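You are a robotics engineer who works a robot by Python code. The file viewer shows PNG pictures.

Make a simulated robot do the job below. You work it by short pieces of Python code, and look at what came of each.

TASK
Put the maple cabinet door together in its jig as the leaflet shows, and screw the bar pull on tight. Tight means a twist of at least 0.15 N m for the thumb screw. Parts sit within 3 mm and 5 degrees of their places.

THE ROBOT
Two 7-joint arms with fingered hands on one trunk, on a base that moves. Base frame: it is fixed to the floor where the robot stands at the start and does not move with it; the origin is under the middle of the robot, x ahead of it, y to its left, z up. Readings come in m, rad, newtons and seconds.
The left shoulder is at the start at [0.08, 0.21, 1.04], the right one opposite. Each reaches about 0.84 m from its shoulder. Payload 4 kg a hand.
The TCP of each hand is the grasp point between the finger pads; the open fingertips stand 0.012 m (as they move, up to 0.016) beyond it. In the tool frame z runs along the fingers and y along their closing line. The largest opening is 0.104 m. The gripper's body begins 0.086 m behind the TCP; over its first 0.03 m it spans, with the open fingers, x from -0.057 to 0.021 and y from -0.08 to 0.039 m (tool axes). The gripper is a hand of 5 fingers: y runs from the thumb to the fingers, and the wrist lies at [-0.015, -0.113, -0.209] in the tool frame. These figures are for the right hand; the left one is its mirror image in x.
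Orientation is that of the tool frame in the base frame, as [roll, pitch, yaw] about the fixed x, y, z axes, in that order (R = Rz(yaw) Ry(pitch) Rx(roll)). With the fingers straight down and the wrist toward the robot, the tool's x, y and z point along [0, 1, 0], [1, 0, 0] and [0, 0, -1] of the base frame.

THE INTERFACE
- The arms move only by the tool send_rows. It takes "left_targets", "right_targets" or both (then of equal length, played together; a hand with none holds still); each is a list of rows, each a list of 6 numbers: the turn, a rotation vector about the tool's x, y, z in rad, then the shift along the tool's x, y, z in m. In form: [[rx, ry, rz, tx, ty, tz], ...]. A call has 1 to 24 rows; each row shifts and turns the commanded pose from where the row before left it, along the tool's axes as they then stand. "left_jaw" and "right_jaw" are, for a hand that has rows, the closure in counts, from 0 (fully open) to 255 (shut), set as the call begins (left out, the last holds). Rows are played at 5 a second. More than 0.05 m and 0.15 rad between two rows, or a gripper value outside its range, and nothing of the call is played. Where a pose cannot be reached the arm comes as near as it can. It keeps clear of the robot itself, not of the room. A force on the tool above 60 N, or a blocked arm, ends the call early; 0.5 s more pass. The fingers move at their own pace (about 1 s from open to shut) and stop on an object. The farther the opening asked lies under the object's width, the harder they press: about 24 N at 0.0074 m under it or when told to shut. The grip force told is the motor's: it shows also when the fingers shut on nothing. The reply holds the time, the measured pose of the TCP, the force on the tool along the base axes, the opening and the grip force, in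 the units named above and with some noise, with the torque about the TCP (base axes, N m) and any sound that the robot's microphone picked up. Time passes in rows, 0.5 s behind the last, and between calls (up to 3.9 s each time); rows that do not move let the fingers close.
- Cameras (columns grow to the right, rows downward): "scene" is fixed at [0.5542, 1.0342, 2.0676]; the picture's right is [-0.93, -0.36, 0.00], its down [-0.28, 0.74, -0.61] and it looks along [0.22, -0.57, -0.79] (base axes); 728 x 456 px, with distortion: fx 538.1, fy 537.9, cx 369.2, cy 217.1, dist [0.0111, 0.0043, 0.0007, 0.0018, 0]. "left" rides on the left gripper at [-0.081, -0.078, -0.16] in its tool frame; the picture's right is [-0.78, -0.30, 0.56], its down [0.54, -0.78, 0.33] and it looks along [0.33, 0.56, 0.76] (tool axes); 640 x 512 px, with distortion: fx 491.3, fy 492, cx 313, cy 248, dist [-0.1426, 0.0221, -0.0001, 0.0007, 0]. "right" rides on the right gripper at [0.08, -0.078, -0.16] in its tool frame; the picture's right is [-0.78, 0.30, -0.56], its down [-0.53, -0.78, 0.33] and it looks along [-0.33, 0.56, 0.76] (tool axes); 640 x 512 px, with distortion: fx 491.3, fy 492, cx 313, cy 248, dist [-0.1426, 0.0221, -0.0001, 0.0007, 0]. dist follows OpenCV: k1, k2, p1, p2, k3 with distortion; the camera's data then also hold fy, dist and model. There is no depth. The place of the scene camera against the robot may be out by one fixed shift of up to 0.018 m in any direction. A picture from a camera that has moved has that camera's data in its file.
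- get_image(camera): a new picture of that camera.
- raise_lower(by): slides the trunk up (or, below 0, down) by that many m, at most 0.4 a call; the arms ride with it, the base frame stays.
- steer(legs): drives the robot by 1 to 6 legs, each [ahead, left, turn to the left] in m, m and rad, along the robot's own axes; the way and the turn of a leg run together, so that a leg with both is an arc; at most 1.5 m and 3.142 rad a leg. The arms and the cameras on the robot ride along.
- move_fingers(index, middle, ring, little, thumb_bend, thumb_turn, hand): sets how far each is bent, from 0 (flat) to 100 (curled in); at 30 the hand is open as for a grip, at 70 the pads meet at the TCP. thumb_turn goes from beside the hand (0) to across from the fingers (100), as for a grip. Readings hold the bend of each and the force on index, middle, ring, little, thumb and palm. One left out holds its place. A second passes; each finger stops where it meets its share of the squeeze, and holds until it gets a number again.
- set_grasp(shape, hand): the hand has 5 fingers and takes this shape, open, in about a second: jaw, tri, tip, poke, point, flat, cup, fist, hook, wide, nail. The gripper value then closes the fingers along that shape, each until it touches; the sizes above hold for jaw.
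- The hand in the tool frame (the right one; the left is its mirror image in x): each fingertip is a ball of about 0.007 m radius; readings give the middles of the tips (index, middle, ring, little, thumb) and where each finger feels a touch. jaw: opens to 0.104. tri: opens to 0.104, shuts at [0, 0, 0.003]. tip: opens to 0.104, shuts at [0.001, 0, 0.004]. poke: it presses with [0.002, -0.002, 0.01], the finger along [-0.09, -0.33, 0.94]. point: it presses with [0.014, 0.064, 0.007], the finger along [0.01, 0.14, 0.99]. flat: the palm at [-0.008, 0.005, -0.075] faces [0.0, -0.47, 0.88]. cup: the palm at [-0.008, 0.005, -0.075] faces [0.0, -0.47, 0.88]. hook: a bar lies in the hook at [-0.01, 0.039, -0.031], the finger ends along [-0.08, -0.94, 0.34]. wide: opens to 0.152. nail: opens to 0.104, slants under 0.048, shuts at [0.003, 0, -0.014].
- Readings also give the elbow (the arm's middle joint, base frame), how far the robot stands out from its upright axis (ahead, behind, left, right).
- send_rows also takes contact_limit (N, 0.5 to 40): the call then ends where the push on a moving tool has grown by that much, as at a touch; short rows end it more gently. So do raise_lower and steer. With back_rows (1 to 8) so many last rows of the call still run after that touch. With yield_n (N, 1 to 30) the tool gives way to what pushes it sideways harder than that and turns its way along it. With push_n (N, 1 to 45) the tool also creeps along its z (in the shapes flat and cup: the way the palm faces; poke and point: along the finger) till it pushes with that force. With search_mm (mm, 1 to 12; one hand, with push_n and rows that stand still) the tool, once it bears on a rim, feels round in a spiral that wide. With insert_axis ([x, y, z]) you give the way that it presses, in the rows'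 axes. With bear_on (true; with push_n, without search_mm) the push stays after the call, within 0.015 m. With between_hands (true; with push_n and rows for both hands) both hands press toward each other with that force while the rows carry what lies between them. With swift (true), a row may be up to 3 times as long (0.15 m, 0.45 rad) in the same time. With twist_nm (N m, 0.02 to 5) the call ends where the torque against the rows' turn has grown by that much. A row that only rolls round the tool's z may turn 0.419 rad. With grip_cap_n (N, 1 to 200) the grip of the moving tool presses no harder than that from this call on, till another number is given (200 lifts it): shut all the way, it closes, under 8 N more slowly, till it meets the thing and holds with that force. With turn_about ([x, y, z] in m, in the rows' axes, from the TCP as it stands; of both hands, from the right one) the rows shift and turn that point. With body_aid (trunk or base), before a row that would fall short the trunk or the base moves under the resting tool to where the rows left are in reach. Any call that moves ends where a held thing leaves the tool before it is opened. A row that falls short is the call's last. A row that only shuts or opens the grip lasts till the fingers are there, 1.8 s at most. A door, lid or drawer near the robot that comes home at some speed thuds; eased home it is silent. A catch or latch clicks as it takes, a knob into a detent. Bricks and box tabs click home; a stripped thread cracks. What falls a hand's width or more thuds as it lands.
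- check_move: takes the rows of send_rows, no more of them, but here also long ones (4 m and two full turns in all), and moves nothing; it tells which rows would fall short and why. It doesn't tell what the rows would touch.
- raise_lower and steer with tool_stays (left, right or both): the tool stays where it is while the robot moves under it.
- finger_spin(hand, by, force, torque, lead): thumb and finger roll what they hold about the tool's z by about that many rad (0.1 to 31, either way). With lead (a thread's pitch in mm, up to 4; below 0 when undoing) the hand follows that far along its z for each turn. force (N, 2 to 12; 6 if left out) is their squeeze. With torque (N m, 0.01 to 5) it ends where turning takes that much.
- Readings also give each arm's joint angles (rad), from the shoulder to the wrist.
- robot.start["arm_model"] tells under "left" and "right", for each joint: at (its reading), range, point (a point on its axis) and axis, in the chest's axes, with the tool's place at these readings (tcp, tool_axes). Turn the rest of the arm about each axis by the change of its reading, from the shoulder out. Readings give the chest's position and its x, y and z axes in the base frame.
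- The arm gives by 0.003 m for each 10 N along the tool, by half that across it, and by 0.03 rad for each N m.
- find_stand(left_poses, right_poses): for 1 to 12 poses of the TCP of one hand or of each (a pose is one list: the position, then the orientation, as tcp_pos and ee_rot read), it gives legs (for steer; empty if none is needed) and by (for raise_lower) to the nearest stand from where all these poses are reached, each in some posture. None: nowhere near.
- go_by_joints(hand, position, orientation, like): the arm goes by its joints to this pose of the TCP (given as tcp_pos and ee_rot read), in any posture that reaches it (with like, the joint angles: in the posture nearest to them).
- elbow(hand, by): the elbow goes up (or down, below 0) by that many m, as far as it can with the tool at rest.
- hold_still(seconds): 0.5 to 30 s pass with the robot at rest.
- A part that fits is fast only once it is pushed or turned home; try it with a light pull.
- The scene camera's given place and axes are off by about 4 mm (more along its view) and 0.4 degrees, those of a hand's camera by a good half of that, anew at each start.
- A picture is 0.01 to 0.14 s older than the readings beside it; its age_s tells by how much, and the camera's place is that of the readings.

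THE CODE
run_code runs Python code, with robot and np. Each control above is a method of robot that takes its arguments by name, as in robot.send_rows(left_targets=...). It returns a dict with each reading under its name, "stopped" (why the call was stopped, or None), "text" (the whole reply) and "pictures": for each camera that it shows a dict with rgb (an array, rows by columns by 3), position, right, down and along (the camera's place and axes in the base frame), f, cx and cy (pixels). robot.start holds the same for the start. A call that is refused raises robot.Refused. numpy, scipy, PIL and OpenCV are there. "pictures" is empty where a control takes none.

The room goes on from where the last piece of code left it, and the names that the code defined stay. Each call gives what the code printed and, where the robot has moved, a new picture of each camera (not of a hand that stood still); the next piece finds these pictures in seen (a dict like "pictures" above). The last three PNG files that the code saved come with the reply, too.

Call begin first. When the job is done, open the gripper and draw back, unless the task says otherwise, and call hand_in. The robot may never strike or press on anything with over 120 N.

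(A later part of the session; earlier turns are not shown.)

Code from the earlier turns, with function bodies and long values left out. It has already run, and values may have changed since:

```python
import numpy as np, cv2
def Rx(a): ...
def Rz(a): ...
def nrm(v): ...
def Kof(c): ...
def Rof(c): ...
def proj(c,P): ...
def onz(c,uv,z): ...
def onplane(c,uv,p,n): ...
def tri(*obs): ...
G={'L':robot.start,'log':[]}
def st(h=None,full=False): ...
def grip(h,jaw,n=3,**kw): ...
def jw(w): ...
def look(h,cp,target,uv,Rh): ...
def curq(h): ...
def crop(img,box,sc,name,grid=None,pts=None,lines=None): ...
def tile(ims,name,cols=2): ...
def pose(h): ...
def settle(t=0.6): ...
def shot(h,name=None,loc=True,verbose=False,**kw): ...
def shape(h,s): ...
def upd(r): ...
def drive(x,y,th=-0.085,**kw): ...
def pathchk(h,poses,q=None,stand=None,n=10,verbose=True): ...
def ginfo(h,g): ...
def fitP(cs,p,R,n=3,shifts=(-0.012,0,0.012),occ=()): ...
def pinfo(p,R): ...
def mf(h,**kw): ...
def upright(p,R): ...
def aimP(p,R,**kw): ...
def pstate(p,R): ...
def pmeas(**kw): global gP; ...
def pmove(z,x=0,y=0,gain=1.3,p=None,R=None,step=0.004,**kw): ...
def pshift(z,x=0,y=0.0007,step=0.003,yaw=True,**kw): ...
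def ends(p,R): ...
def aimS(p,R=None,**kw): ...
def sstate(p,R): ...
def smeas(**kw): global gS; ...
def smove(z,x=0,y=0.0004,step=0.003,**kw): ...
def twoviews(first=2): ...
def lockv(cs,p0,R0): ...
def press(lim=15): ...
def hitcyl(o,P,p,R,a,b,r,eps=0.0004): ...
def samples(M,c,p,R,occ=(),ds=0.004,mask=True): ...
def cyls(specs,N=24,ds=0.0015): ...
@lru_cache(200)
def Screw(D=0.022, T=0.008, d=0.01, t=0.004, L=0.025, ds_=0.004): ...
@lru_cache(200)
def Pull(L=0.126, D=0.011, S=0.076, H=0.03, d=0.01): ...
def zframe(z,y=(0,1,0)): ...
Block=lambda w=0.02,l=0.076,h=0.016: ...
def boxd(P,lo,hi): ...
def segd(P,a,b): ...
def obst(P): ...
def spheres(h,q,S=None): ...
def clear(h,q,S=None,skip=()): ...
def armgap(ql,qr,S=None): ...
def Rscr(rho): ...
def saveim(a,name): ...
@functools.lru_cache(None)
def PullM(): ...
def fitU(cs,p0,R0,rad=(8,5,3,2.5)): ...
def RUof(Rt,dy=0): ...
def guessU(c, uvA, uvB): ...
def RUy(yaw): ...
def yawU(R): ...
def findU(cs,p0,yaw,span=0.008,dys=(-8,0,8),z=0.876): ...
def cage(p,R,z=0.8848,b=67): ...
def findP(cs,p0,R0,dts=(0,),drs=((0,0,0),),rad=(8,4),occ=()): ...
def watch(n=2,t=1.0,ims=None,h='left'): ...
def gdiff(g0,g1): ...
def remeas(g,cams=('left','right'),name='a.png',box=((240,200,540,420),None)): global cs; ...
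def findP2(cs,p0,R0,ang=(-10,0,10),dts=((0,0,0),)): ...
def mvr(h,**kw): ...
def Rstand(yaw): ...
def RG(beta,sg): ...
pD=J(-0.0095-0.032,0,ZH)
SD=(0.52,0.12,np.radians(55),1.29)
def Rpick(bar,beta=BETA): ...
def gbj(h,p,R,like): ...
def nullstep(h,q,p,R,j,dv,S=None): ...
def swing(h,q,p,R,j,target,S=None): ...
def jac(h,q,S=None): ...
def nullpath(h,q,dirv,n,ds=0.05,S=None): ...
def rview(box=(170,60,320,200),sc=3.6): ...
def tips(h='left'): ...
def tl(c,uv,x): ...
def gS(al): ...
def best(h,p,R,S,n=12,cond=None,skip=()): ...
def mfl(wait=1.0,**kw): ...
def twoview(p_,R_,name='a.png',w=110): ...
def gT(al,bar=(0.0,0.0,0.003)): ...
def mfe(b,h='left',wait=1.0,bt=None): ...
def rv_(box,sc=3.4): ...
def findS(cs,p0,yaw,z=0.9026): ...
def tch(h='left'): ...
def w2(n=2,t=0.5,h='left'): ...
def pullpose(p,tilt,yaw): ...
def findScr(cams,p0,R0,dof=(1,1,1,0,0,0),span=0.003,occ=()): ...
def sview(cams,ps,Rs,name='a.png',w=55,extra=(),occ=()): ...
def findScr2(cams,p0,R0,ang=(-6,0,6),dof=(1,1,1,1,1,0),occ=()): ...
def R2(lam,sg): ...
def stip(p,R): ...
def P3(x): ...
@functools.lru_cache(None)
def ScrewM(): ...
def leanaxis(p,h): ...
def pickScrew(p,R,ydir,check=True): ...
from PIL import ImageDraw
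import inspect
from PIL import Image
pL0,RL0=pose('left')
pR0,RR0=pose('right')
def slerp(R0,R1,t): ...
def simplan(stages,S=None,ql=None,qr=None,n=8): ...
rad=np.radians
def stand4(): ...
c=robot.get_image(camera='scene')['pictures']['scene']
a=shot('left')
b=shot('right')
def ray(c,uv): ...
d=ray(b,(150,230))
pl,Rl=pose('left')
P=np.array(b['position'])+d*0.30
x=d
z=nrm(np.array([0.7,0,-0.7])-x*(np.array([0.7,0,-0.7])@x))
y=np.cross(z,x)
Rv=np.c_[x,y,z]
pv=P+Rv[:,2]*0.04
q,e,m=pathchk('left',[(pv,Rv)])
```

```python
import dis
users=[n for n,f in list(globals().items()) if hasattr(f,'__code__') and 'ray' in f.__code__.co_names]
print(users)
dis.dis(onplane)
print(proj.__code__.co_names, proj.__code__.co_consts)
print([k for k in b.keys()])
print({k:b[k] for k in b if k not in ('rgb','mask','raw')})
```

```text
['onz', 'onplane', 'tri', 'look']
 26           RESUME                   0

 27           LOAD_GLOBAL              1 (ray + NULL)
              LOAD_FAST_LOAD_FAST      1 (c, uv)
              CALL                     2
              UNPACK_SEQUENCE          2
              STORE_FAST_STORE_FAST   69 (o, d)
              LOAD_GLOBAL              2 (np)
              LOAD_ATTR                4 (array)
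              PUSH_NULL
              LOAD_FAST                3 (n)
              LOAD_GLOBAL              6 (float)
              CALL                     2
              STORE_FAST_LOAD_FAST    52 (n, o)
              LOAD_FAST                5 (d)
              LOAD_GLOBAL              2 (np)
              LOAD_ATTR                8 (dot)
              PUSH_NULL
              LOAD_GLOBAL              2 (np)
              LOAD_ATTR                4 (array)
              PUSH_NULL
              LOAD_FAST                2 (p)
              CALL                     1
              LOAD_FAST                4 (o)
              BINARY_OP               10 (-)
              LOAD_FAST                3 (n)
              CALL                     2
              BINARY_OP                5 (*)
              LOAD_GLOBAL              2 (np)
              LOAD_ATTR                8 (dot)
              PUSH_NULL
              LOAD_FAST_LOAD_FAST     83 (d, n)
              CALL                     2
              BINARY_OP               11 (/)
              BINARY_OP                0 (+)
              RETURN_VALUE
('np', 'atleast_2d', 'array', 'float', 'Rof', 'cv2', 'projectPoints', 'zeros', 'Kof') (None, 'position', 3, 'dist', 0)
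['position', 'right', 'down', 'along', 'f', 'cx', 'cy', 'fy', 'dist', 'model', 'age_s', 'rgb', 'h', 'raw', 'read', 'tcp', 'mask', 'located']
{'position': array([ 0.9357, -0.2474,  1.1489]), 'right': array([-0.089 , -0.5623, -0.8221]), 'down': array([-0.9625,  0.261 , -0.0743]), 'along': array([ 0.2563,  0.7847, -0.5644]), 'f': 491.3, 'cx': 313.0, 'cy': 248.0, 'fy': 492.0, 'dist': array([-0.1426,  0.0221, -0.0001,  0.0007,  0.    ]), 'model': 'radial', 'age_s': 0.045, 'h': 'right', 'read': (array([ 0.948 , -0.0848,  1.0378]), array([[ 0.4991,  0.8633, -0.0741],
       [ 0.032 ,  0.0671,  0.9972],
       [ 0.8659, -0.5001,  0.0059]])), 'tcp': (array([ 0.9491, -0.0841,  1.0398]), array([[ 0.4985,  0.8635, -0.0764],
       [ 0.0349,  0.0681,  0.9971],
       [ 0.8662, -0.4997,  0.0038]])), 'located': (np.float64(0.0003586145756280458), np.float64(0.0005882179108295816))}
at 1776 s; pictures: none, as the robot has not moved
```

```python
def ray(c,uv):
    n=cv2.undistortPointsIter(np.array(uv,float).reshape(1,1,2),Kof(c),np.array(c['dist'],float),None,None,(cv2.TERM_CRITERIA_COUNT|cv2.TERM_CRITERIA_EPS,40,1e-10)).ravel()
    d=n[0]*np.array(c['right'])+n[1]*np.array(c['down'])+np.array(c['along'])
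    return np.array(c['position'],float),d/np.linalg.norm(d)
print(Rof(b).round(4))
for uv in [(20,20),(600,480),(313,248),(150,230)]:
    o_,d_=ray(b,uv); print(uv,proj(b,o_+d_*0.3))
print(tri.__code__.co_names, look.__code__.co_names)
o_,d_=ray(b,(150,230)); Pv=o_+d_*0.30
x_=d_; z_=nrm(np.array([0.7,0,-0.7])-x_*(np.array([0.7,0,-0.7])@x_)); Rv=np.c_[x_,np.cross(z_,x_),z_]; print(Rv.round(2))
pv=Pv+Rv[:,2]*0.04; print(pv)
q,e,m=pathchk('left',[(pv,Rv)]); print(clear('left',q),armgap(q,curq('right')))
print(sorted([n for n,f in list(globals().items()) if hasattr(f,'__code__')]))
```

```text
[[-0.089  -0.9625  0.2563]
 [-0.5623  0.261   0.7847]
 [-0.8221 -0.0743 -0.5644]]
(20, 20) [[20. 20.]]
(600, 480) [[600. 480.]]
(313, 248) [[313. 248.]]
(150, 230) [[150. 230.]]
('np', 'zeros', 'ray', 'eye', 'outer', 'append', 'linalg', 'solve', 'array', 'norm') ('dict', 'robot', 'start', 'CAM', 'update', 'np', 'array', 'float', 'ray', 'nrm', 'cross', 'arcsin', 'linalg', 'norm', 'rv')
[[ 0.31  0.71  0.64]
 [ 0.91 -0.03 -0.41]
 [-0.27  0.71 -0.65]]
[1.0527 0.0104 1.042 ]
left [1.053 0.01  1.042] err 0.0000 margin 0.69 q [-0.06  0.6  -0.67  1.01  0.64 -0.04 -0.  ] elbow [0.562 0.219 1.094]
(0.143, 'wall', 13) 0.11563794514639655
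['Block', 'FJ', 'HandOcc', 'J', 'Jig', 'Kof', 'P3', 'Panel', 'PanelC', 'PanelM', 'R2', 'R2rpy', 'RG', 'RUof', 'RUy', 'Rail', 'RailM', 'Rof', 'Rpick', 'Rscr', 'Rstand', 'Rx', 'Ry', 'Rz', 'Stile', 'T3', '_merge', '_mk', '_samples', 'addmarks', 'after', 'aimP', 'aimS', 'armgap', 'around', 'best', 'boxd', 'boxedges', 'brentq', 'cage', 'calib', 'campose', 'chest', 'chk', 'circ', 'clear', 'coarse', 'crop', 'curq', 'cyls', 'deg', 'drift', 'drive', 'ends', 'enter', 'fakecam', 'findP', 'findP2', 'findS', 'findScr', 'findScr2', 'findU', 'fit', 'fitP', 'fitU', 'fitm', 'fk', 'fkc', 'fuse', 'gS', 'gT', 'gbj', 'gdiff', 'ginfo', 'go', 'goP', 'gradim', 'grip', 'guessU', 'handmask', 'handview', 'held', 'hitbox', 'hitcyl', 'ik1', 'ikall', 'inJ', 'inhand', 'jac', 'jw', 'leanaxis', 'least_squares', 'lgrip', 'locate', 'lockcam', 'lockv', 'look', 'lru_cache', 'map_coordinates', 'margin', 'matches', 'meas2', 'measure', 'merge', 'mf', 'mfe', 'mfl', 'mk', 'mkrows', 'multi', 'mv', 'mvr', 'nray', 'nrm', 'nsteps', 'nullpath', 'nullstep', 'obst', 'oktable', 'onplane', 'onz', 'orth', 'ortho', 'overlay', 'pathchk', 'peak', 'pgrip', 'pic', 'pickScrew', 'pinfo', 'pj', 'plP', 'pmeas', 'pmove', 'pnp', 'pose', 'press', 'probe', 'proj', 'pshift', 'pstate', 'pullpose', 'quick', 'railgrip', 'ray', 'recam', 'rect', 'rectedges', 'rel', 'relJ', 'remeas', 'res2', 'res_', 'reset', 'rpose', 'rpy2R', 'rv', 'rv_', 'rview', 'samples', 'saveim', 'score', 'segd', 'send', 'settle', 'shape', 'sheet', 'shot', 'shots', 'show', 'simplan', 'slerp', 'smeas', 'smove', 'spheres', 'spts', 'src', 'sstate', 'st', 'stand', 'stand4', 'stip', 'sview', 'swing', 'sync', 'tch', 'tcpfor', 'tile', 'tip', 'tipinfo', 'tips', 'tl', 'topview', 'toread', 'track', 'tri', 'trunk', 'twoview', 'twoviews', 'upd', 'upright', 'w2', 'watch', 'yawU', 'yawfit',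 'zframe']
at 1776 s; pictures: none, as the robot has not moved
```

```python
def gl(code):
    s=set(i.argval for i in dis.get_instructions(code) if i.opname=='LOAD_GLOBAL')
    for k in code.co_consts:
        if hasattr(k,'co_code'): s|=gl(k)
    return s
USED={}
for n_,f_ in list(globals().items()):
    if hasattr(f_,'__code__') and f_.__globals__ is globals():
        for g_ in gl(f_.__code__): USED.setdefault(g_,[]).append(n_)
for n_ in ['rad','slerp','src','plan','Q','S0','a','b','c','d','q','e','m','P','pl','Rl','Pv','pv','Rv','pL0','RL0','pR0','RR0','stand4','cam','n','time']:
    if n_ in USED: print(n_,USED[n_])
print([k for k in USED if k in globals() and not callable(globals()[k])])
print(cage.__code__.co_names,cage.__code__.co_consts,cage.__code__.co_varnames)
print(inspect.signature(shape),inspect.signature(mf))
```

```text
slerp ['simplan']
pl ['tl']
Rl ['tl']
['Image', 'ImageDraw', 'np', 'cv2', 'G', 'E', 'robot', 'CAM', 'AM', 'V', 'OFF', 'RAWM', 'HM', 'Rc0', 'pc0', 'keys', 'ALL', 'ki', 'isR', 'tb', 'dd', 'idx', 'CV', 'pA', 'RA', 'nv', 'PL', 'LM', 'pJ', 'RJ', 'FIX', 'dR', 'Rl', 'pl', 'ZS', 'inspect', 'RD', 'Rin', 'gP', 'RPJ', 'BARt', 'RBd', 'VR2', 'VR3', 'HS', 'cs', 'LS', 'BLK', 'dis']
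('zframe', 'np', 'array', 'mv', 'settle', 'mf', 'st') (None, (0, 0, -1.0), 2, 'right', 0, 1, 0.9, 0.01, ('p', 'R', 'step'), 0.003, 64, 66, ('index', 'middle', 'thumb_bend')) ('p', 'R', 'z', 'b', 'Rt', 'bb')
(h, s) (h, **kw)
at 1776 s; pictures: none, as the robot has not moved
```

```python
o_,d_=ray(b,(150,200)); Pv=o_+d_*0.30
x_=d_; z_=nrm(np.array([0.7,0,-0.7])-x_*(np.array([0.7,0,-0.7])@x_)); Rv=np.c_[x_,np.cross(z_,x_),z_]
pv=Pv+Rv[:,2]*0.03; print(pv)
q,e,m=pathchk('left',[(pv,Rv)]); print(clear('left',q),armgap(q,curq('right')))
mvr('left',p=pv,R=Rv,step=0.025,rstep=0.08)
shape('left','hook'); ims=[]; VIEWS=[]
def handpic(label):
    settle(); c=shot('right',loc=False); p_,R_=pose('left'); T=tips('left'); print(label,G['L']['left_bend'],T.tolist(),G['L']['left_finger forces'])
    # rectify on the tool's y-z plane at the index finger
    ys=np.arange(90,-70,-0.4)/1000; zs=np.arange(-130,30,0.4)/1000
    Y,Z=np.meshgrid(ys,zs,indexing='ij'); Pw=p_+np.stack([np.full(Y.size,-0.008),Y.ravel(),Z.ravel()],1)@R_.T
    uv=proj(c,Pw).reshape(Y.shape+(2,)).astype(np.float32)
    im=cv2.remap(c['rgb'],uv[...,0],uv[...,1],cv2.INTER_CUBIC); im=cv2.resize(im,None,fx=1.5,fy=1.5,interpolation=cv2.INTER_CUBIC)
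    I=Image.fromarray(im); D=ImageDraw.Draw(I); k=1.5/0.4
    for y in range(-60,90,20): D.line([(0,(90-y)*k),(12,(90-y)*k)],fill='yellow'); D.text((14,(90-y)*k-5),str(y),fill='yellow')
    for z in range(-120,30,20): D.line([((z+130)*k,0),((z+130)*k,12)],fill='yellow'); D.text(((z+130)*k-8,14),str(z),fill='yellow')
    for y in range(-60,90,20):
        for z in range(-120,30,20): D.ellipse([(z+130)*k-1,(90-y)*k-1,(z+130)*k+1,(90-y)*k+1],fill='yellow')
    for t,col in zip(T,['red','lime','cyan','magenta','orange']): D.ellipse([(t[2]+130-7)*k,(90-t[1]-7)*k,(t[2]+130+7)*k,(90-t[1]+7)*k],outline=col)
    D.text((60,570),label,fill='white'); VIEWS.append((c,p_,R_)); return I
ims.append(handpic('hook open'))
grip('left',128,4); ims.append(handpic('hook 128'))
grip('left',255,6); ims.append(handpic('hook 255'))
W=Image.new('RGB',(1800,600))
for i,I in enumerate(ims): W.paste(I,(600*i,0))
W.save('a.png')
```

```text
[1.0621 0.0079 1.0501]
left [1.062 0.008 1.05 ] err 0.0000 margin 0.69 q [ 0.07  0.75 -0.99  0.96  1.07  0.02 -0.19] elbow [0.59  0.254 1.122]
(0.131, 'wall', 13) 0.12093085387657229
hook open [59.0, 52.0, 58.0, 68.0, 76.0, 14.0] [[-8.2, 33.8, -15.9], [10.6, 37.4, -10.1], [27.8, 31.1, -15.7], [46.8, 21.1, -30.5], [-49.5, 47.9, -41.9]] [0.1, 0.0, 0.0, 0.1, 0.0, 0.0]
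hook 128 [79.0, 80.0, 74.0, 76.0, 81.0, 13.0] [[-6.7, 13.5, -29.7], [9.5, 11.5, -29.9], [26.9, 15.7, -26.2], [45.3, 11.1, -38.2], [-38.5, 53.4, -42.7]] [0.0, 0.1, 0.0, 0.1, 0.0, 0.0]
hook 255 [80.0, 81.0, 76.0, 78.0, 81.0, 13.0] [[-6.9, 12.3, -32.8], [10.3, 9.7, -31.2], [26.7, 13.3, -27.9], [45.7, 8.0, -40.3], [-38.5, 53.4, -42.7]] [0.1, 0.0, 0.1, 0.0, 0.1, 0.1]
at 1795 s; pictures: scene, left, a.png
```

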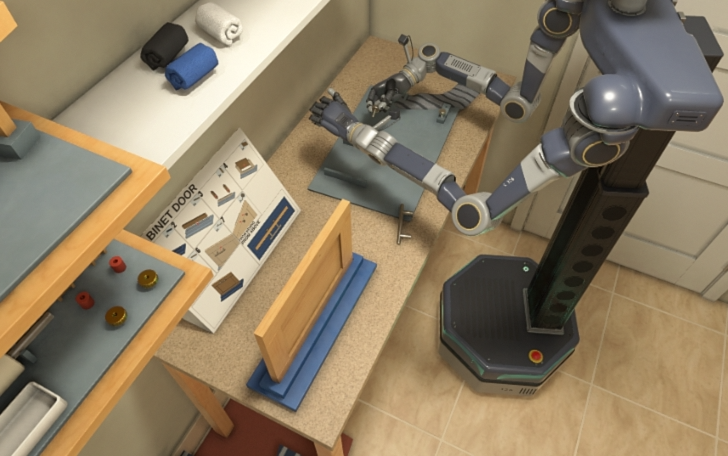

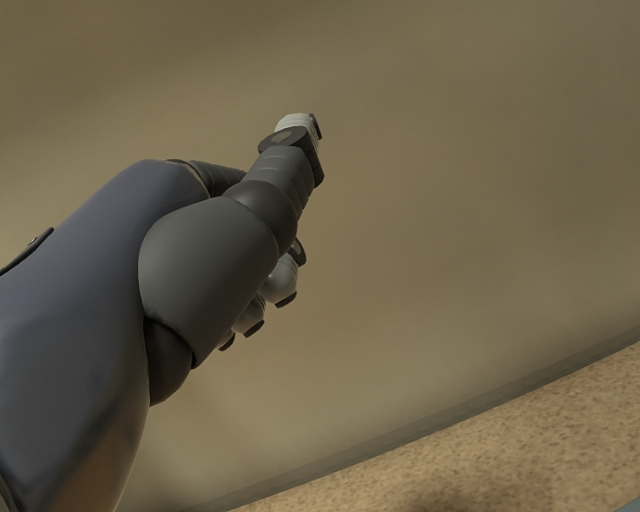

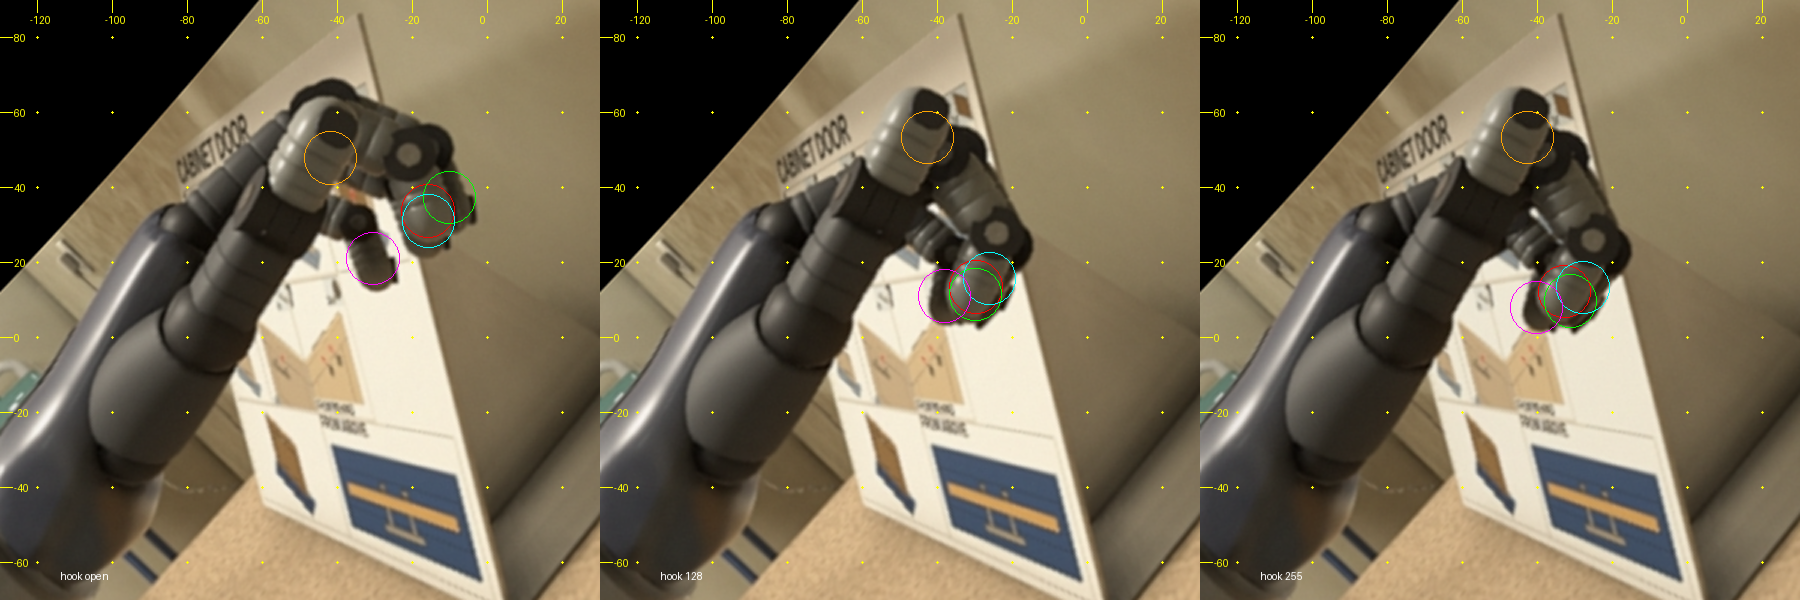

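```python
mf('left',index=0,middle=0,ring=0,little=0,thumb_bend=30,thumb_turn=100)
TH={}
for tt in (100,80,60,40):
    for tb_ in (50,70,85,100):
        upd(robot.move_fingers(hand='left',thumb_bend=tb_,thumb_turn=tt)); upd(robot.hold_still(seconds=0.5))
        TH[(tt,tb_)]=tips('left')[4]; print(tt,tb_,G['L']['left_bend'][4:],TH[(tt,tb_)])
upd(robot.move_fingers(hand='left',thumb_bend=0,thumb_turn=0)); upd(robot.hold_still(seconds=0.5))
ims=[]
for bb in (40,50,60,70,80,100):
    upd(robot.move_fingers(hand='left',index=bb,middle=bb,ring=bb,little=bb)); ims.append(handpic('bend %d'%bb))
W=Image.new('RGB',(1800,1200))
for i,I in enumerate(ims): W.paste(I,(600*(i%3),600*(i//3)))
W.save('a.png')
```

```text
bend [78.0, 76.0, 72.0, 75.0, 75.0, 15.0] ff [0.0, 0.1, 0.0, 0.1, 0.0, 0.0] tips [[-7.7, 14.3, -27.6], [9.4, 15.1, -25.7], [-61.9, 38.4, -38.0]] g 0.0
100 50 [80.0, 14.0] [-70.3  29.6 -39.4]
100 70 [81.0, 20.0] [-80.2  14.5 -38. ]
100 85 [87.0, 27.0] [-68.2  14.2 -29.9]
100 100 [100.0, 27.0] [-48.7  34.7 -35.6]
80 50 [85.0, 27.0] [-68.1  13.9 -33.7]
80 70 [72.0, 29.0] [-72.1   2.2 -29.9]
80 85 [88.0, 29.0] [-65.8  14.3 -28.8]
80 100 [100.0, 27.0] [-49.4  33.4 -36.2]
60 50 [86.0, 27.0] [-68.4  14.3 -32.6]
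60 70 [73.0, 29.0] [-72.3   2.5 -29.2]
60 85 [88.0, 29.0] [-65.9  13.6 -29.9]
60 100 [100.0, 27.0] [-59.5  24.8 -30.8]
40 50 [83.0, 28.0] [-68.9  11.9 -30.1]
40 70 [73.0, 29.0] [-72.5   2.9 -30.6]
40 85 [87.0, 29.0] [-65.8  13.7 -29.4]
40 100 [100.0, 28.0] [-58.5  26.  -31.1]
bend 40 [21.0, 20.0, 34.0, 50.0, 12.0, 15.0] [[-8.1, 74.4, -7.6], [11.2, 77.8, 1.2], [27.7, 55.9, -6.8], [47.0, 37.6, -23.4], [-102.9, -50.6, -67.4]] [0.0, 0.0, 0.1, 0.0, 0.0, 0.1]
bend 50 [37.0, 38.0, 41.0, 53.0, 0.0, 9.0] [[-6.8, 51.7, 1.2], [10.6, 46.5, 7.0], [28.4, 47.2, -2.0], [48.0, 31.1, -17.0], [-104.9, -49.8, -82.8]] [0.0, 0.1, 0.0, 0.1, 0.0, 0.0]
bend 60 [50.0, 57.0, 52.0, 58.0, 0.0, 6.0] [[-7.0, 32.7, 4.9], [10.9, 23.4, 4.1], [28.3, 30.2, 0.3], [49.5, 22.4, -13.0], [-106.4, -48.2, -88.1]] [0.1, 0.0, 0.0, 0.1, 0.0, 0.1]
bend 70 [59.0, 67.0, 64.0, 65.0, 0.0, 7.0] [[-7.5, 20.9, 4.9], [11.1, 11.4, 4.0], [28.3, 14.1, 2.1], [52.0, 14.5, -11.3], [-105.5, -45.1, -92.9]] [0.1, 0.1, 0.0, 0.0, 0.0, 0.0]
bend 80 [75.0, 75.0, 75.0, 75.0, 2.0, 1.0] [[-5.8, -2.5, -4.0], [9.0, -4.8, -5.6], [26.0, -5.8, -8.0], [43.7, -3.5, -18.8], [-106.9, -44.7, -90.9]] [0.0, 0.0, 0.0, 0.1, 0.1, 0.0]
bend 100 [79.0, 84.0, 84.0, 83.0, 0.0, 2.0] [[-4.6, -13.8, -11.5], [8.2, -21.6, -22.3], [23.0, -22.0, -24.6], [37.6, -17.9, -31.7], [-106.8, -44.7, -92.5]] [0.1, 0.0, 0.0, 0.0, 0.0, 0.1]
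at 1838 s; pictures: scene, left, a.png
```

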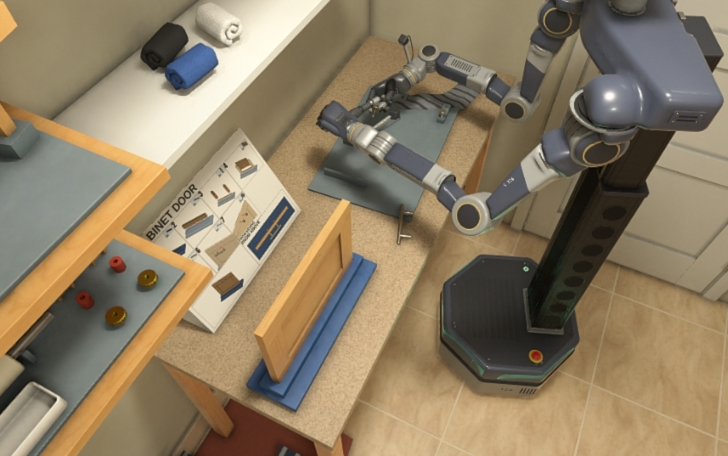

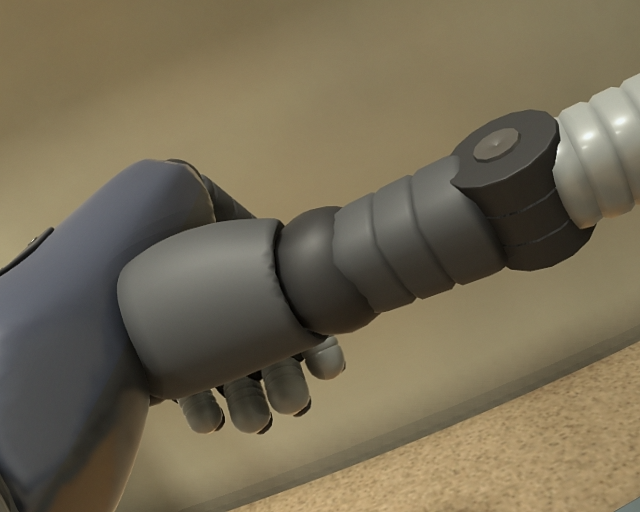

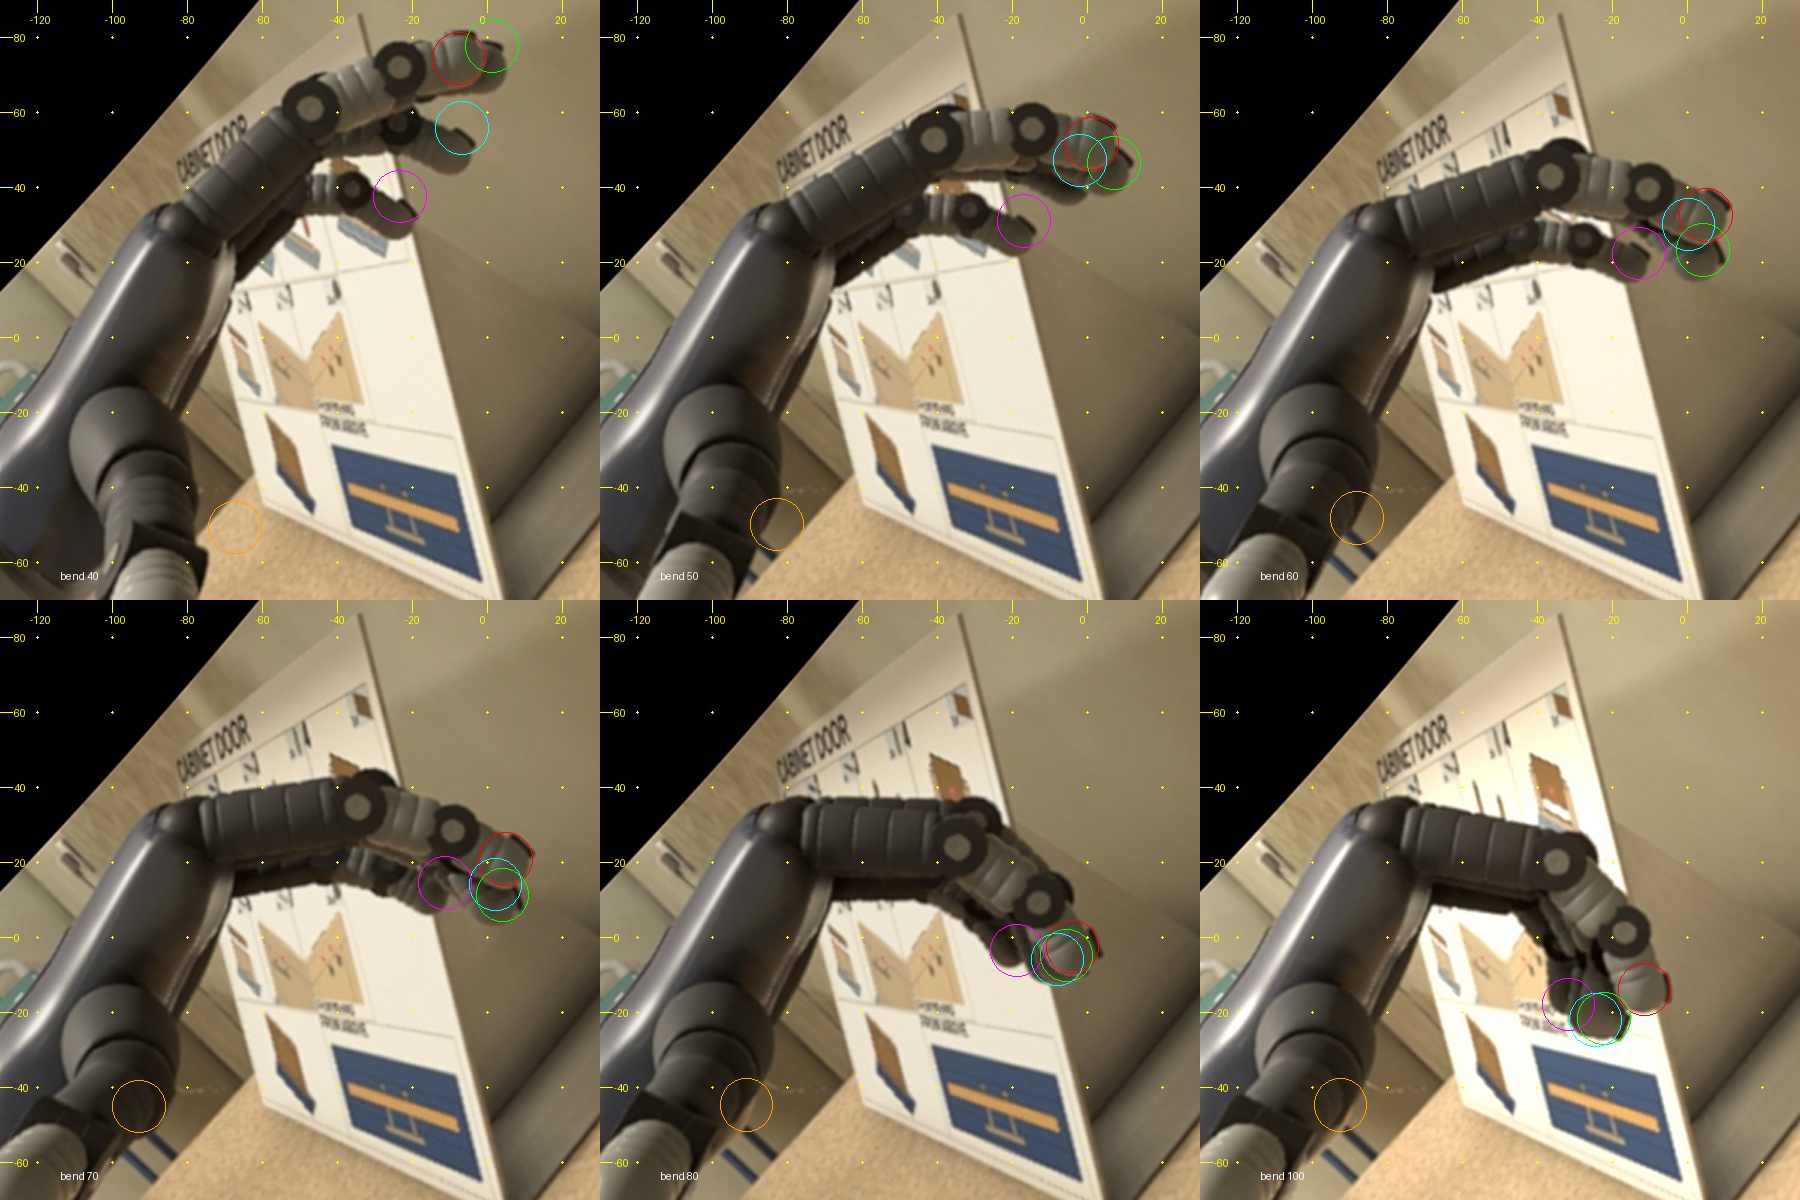

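```python
shape('left','jaw'); grip('left',0,3,grip_cap_n=200)
upd(robot.move_fingers(hand='left',index=0,middle=0,ring=0,little=0,thumb_bend=30,thumb_turn=100)); print(G['L']['left_bend'])
TH={}
for tt in (100,80,60,40):
    for tb_ in (50,70,85,100):
        upd(robot.move_fingers(hand='left',thumb_bend=tb_,thumb_turn=tt)); upd(robot.hold_still(seconds=0.5))
        TH[(tt,tb_)]=tips('left')[4]; print(tt,tb_,G['L']['left_bend'][4:],TH[(tt,tb_)])
ims=[]
for tt,tb_ in ((100,65),(100,85),(100,100)):
    upd(robot.move_fingers(hand='left',thumb_bend=tb_,thumb_turn=tt)); upd(robot.move_fingers(hand='left',thumb_bend=tb_,thumb_turn=tt)); ims.append(handpic('thumb %d %d'%(tt,tb_)))
W=Image.new('RGB',(1800,600))
for i,I in enumerate(ims): W.paste(I,(600*(i%3),600*(i//3)))
W.save('a.png')
```

```text
[17.0, 7.0, 0.0, 11.0, 33.0, 100.0]
100 50 [32.0, 100.0] [  1.3 -49.1   2.5]
100 70 [32.0, 100.0] [  2.  -18.2   6.6]
100 85 [77.0, 86.0] [-2.1  2.4  0.7]
100 100 [99.0, 44.0] [-23.2  35.2 -33.9]
80 50 [40.0, 41.0] [-61.2 -31.9 -13.4]
80 70 [33.0, 53.0] [-53.4 -17.4  -4.4]
80 85 [95.0, 40.0] [-45.2  13.1 -13.8]
80 100 [100.0, 17.0] [-34.   38.5 -41.8]
60 50 [37.0, 37.0] [-71.  -23.7 -23.8]
60 70 [81.0, 39.0] [-55.   -7.  -10.1]
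60 85 [95.0, 28.0] [-53.9  13.5 -18.9]
60 100 [100.0, 17.0] [-33.9  37.9 -41.7]
40 50 [38.0, 35.0] [-74.1 -25.3 -25.4]
40 70 [79.0, 30.0] [-65.3   1.1 -21.9]
40 85 [93.0, 31.0] [-59.8  14.4 -23.9]
40 100 [100.0, 14.0] [-33.8  37.9 -41.9]
thumb 100 65 [0.0, 0.0, 0.0, 0.0, 36.0, 39.0] [[-12.6, 96.2, -25.2], [11.7, 106.1, -19.1], [32.9, 98.4, -24.1], [54.2, 77.8, -39.3], [-56.8, -11.9, -13.5]] [0.0, 0.1, 0.0, 0.1, 0.0, 0.0]
thumb 100 85 [0.0, 0.0, 0.0, 0.0, 93.0, 22.0] [[-12.6, 96.2, -25.2], [11.7, 106.1, -19.1], [32.9, 98.4, -24.1], [54.2, 77.8, -39.3], [-56.9, 16.0, -23.0]] [0.0, 0.0, 0.1, 0.0, 0.0, 0.0]
thumb 100 100 [0.0, 0.0, 0.0, 0.0, 100.0, 4.0] [[-12.6, 96.2, -25.2], [11.7, 106.1, -19.1], [32.9, 98.4, -24.1], [54.2, 77.8, -39.3], [-35.6, 41.4, -49.9]] [0.0, 0.0, 0.0, 0.1, 0.0, 0.0]
at 1879 s; pictures: scene, left, a.png
```

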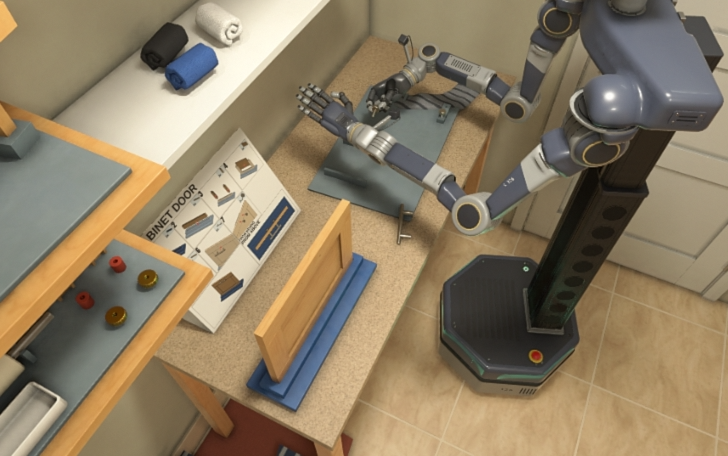

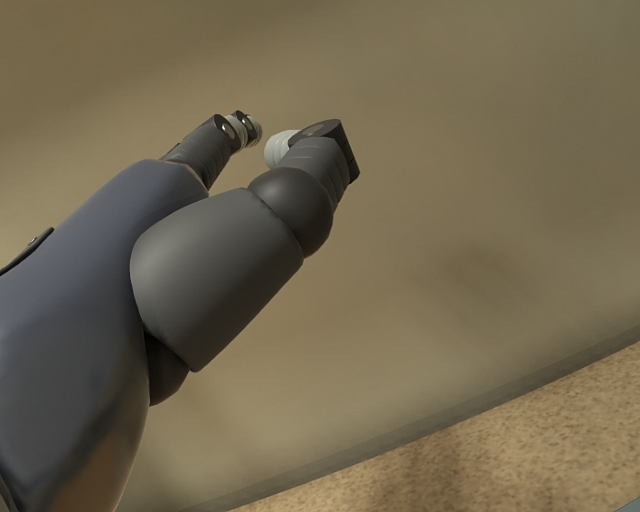

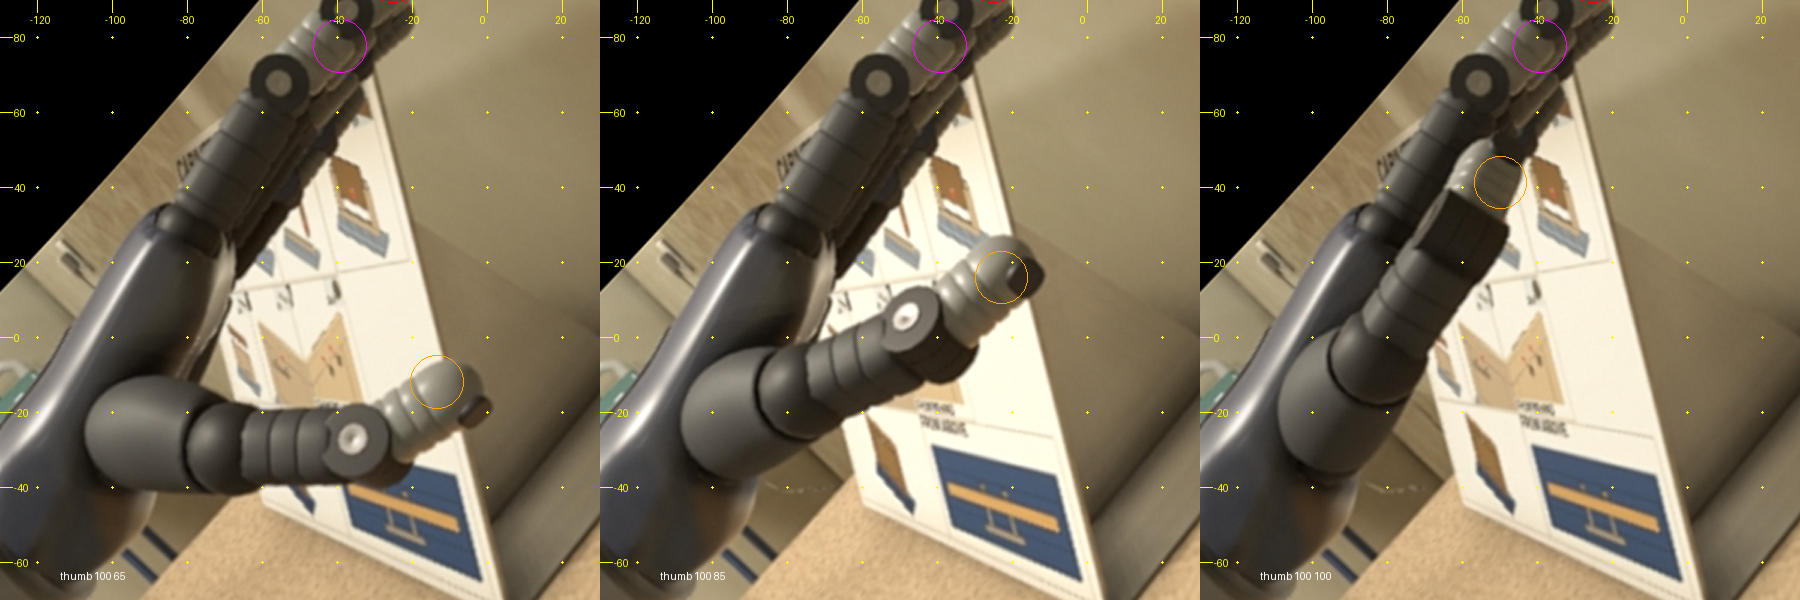

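```python
shape('left','tri'); grip('left',jw(0.04),3,grip_cap_n=6)
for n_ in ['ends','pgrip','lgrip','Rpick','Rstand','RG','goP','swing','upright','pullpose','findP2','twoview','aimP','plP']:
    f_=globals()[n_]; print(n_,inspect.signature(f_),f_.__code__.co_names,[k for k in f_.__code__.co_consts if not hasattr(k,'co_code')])
def Rtilt(beta,yaw=-5.53):
    return Rz(yaw)@zframe(np.array([np.sin(np.radians(beta)),0,-np.cos(np.radians(beta))]),np.array([np.cos(np.radians(beta)),0,np.sin(np.radians(beta))]))
for beta in (20,45,60,75,90,105):
    R_=Rtilt(beta); p_=pD-R_[:,2]*0.004
    print(beta,best('left',p_,R_,SD,n=10,skip=('door',))[:2])
```

```text
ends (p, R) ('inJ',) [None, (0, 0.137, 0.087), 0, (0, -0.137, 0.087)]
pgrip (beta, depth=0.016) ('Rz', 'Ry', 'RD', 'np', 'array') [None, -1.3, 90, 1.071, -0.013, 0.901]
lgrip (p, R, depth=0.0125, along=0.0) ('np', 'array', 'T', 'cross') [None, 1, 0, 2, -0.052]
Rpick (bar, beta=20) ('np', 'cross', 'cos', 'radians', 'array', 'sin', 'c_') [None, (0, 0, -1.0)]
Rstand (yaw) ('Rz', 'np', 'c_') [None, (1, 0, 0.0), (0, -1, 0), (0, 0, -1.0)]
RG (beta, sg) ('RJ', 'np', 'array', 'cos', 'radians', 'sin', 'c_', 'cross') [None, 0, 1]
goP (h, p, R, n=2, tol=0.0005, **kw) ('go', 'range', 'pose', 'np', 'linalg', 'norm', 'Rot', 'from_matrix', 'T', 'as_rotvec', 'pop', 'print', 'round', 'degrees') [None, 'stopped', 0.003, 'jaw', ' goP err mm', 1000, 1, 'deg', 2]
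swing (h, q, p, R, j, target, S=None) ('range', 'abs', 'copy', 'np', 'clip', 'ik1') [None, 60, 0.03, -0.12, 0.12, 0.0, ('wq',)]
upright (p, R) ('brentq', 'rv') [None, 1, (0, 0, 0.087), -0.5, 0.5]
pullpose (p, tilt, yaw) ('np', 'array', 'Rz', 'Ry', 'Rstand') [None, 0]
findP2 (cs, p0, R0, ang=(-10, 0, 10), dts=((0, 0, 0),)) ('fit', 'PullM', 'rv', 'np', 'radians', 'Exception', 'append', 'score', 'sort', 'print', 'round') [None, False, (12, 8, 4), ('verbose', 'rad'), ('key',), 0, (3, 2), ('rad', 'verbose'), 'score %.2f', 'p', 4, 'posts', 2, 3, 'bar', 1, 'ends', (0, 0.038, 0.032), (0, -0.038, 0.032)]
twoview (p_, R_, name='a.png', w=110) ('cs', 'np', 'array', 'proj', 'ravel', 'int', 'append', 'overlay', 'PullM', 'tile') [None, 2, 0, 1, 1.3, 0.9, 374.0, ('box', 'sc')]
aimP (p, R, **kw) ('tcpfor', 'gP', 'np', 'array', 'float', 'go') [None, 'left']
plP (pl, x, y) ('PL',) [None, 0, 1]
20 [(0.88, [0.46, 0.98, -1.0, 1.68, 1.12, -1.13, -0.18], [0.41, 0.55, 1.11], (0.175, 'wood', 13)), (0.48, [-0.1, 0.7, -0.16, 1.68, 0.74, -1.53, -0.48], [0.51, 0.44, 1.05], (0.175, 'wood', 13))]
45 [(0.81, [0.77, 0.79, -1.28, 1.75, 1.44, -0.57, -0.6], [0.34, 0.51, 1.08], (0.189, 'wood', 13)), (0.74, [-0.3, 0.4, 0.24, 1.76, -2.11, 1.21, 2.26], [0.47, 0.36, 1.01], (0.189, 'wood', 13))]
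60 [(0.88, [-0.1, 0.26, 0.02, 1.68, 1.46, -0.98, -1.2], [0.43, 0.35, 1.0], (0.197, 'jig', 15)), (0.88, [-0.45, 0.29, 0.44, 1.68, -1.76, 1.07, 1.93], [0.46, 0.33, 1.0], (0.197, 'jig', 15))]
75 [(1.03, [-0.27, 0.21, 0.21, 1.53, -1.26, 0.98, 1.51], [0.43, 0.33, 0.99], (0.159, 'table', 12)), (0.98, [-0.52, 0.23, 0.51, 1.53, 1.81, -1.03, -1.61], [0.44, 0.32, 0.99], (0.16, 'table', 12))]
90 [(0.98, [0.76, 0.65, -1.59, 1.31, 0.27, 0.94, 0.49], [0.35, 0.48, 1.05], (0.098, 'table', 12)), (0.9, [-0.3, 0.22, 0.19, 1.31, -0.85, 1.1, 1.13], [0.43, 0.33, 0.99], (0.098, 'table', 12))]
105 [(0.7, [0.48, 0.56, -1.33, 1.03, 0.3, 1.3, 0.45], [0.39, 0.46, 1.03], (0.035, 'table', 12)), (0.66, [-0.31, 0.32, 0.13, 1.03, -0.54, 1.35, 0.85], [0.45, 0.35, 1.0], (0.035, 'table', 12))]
at 1882 s; pictures: scene, left
```

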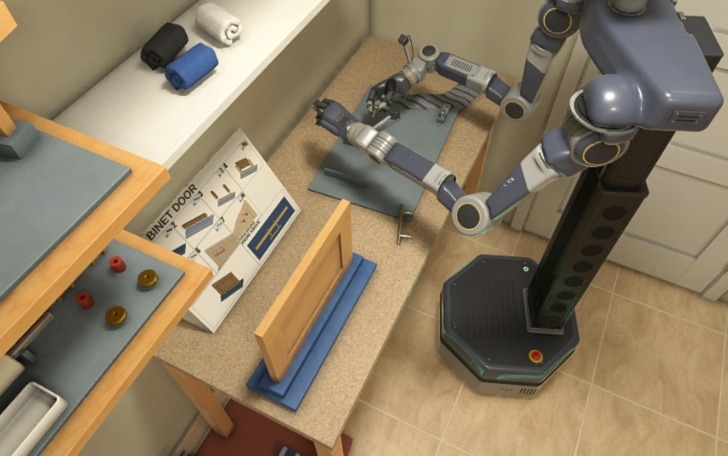

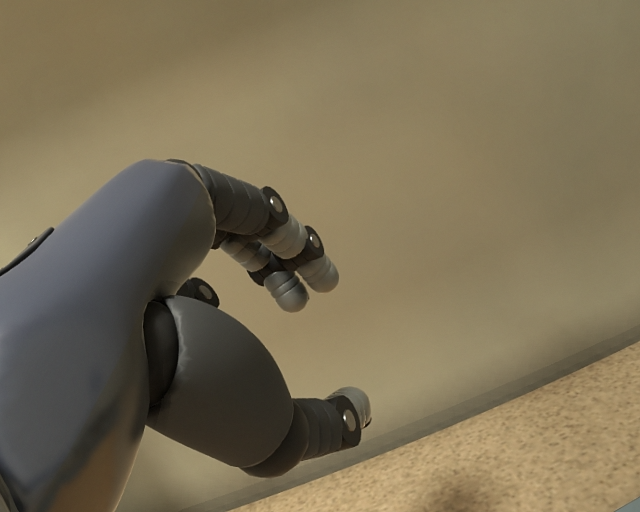

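```python
mvr('left',p=(0.86,0.16,1.02),R=Rtilt(25,-10),step=0.03,rstep=0.08)
mvr('left',p=(0.80,0.20,0.96),R=Rtilt(0,0),step=0.025,rstep=0.08); settle()
a=shot('left')
mvr('left',p=(0.83,0.21,0.95),R=Rtilt(10,35),step=0.025,rstep=0.08); settle()
b=shot('left'); cs=[a,b]
tile([a['rgb'],b['rgb']],'a.png')
print(curq('left').round(2))
```

```text
Traceback (most recent call last):
  File "code293", line 6, in <module>
    tile([a['rgb'],b['rgb']],'a.png')
    ~~~~^^^^^^^^^^^^^^^^^^^^^^^^^^^^^
TypeError: 'int' object is not subscriptable
at 1890 s; pictures: scene, left
```

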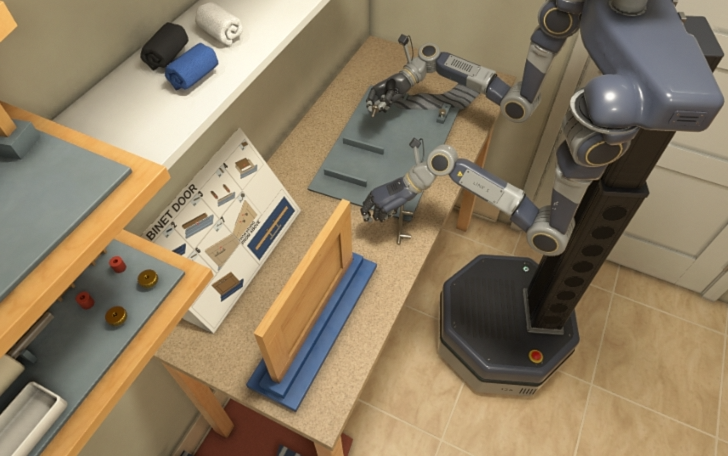

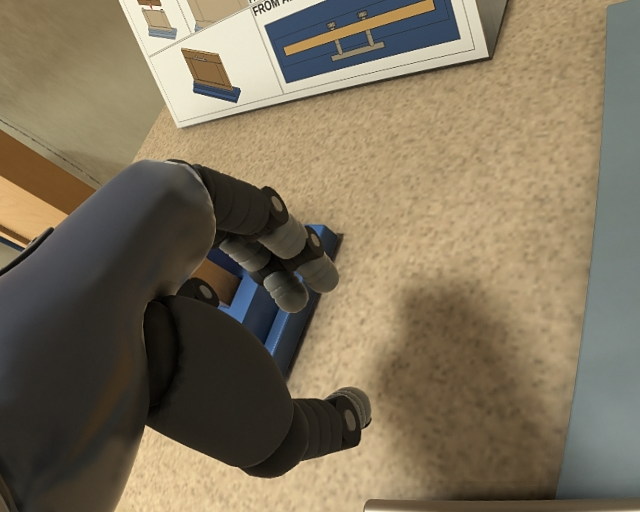

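```python
mvr('left',p=(0.76,0.20,0.945),R=Rtilt(0,30),step=0.025,rstep=0.08); settle()
b=shot('left'); cs=[a,b]
tile([Image.fromarray(a['rgb']),Image.fromarray(b['rgb'])],'a.png')
print(curq('left').round(2))
```

```text
[ 0.19 -0.09 -0.5   1.92 -0.38 -1.29  0.55]
at 1892 s; pictures: scene, left, a.png
```

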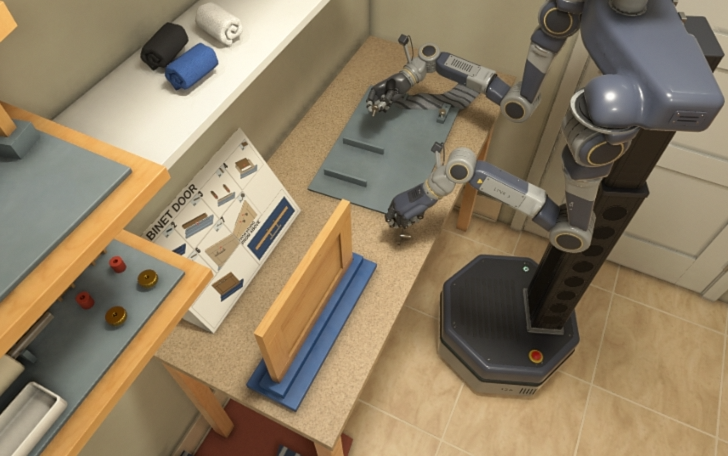

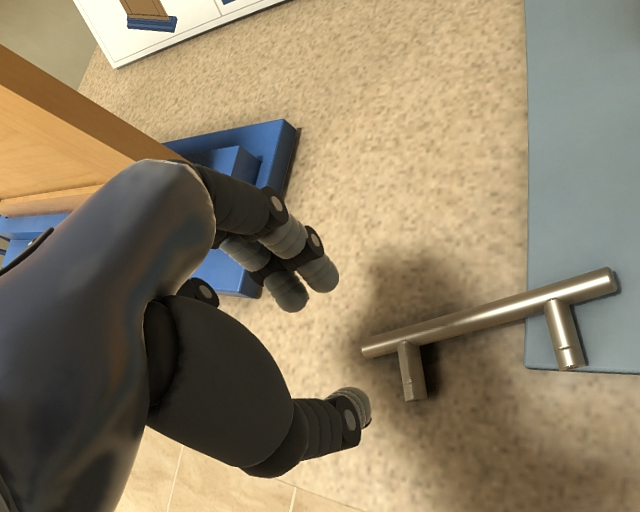

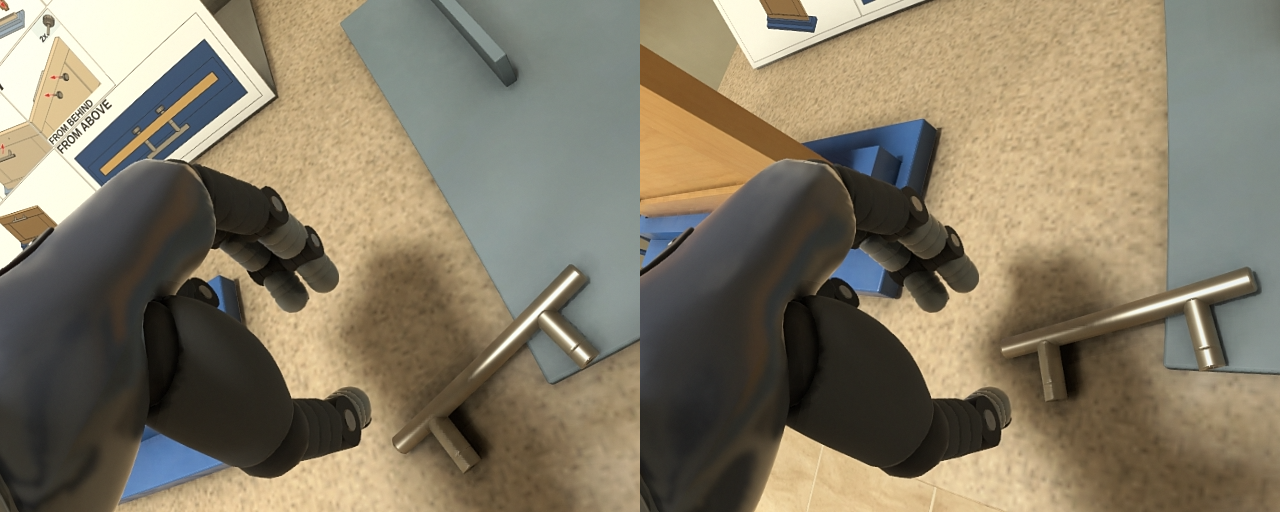

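```python
e1=tri((a,(579,274)),(b,(613,281))); e2=tri((a,(398,445)),(b,(364,348))); e3=tri((a,(588,357)),(b,(572,366)))
print(e1,e2,e3)
e1,e2,e3=[np.array(x[0] if isinstance(x,tuple) else x) for x in (e1,e2,e3)]
yb=nrm(e2-e1); pm=(e1+e2)/2; zb=nrm((e3-pm)-yb*((e3-pm)@yb)); R0=np.c_[np.cross(yb,zb),yb,zb]
pP,RP=findP2(cs,pm,R0)[:2]; twoview(pP,RP,w=150)
print(RP.round(3))
print('tray corner',onz(a,(551,380),0.8705),onz(b,(525,366),0.8705), 'left edge',onz(b,(527,100),0.8705))
```

```text
(array([0.8012, 0.1011, 0.8718]), array([0.0001, 0.0001])) (array([0.7697, 0.2239, 0.8687]), array([0., 0.])) (array([0.7637, 0.1183, 0.8778]), array([0.0005, 0.0005]))
score 0.92 p [0.7866 0.1626 0.8683] posts [-0.956 -0.254  0.143] bar [-0.261  0.965 -0.025] ends [0.746  0.1911 0.8719] [0.7658 0.1178 0.8739]
[[ 0.132 -0.261 -0.956]
 [ 0.062  0.965 -0.254]
 [ 0.989 -0.025  0.143]]
tray corner [0.7642 0.1384 0.8705] [0.7636 0.1391 0.8705] left edge [0.9051 0.1366 0.8705]
at 1892 s; pictures: a.png
```

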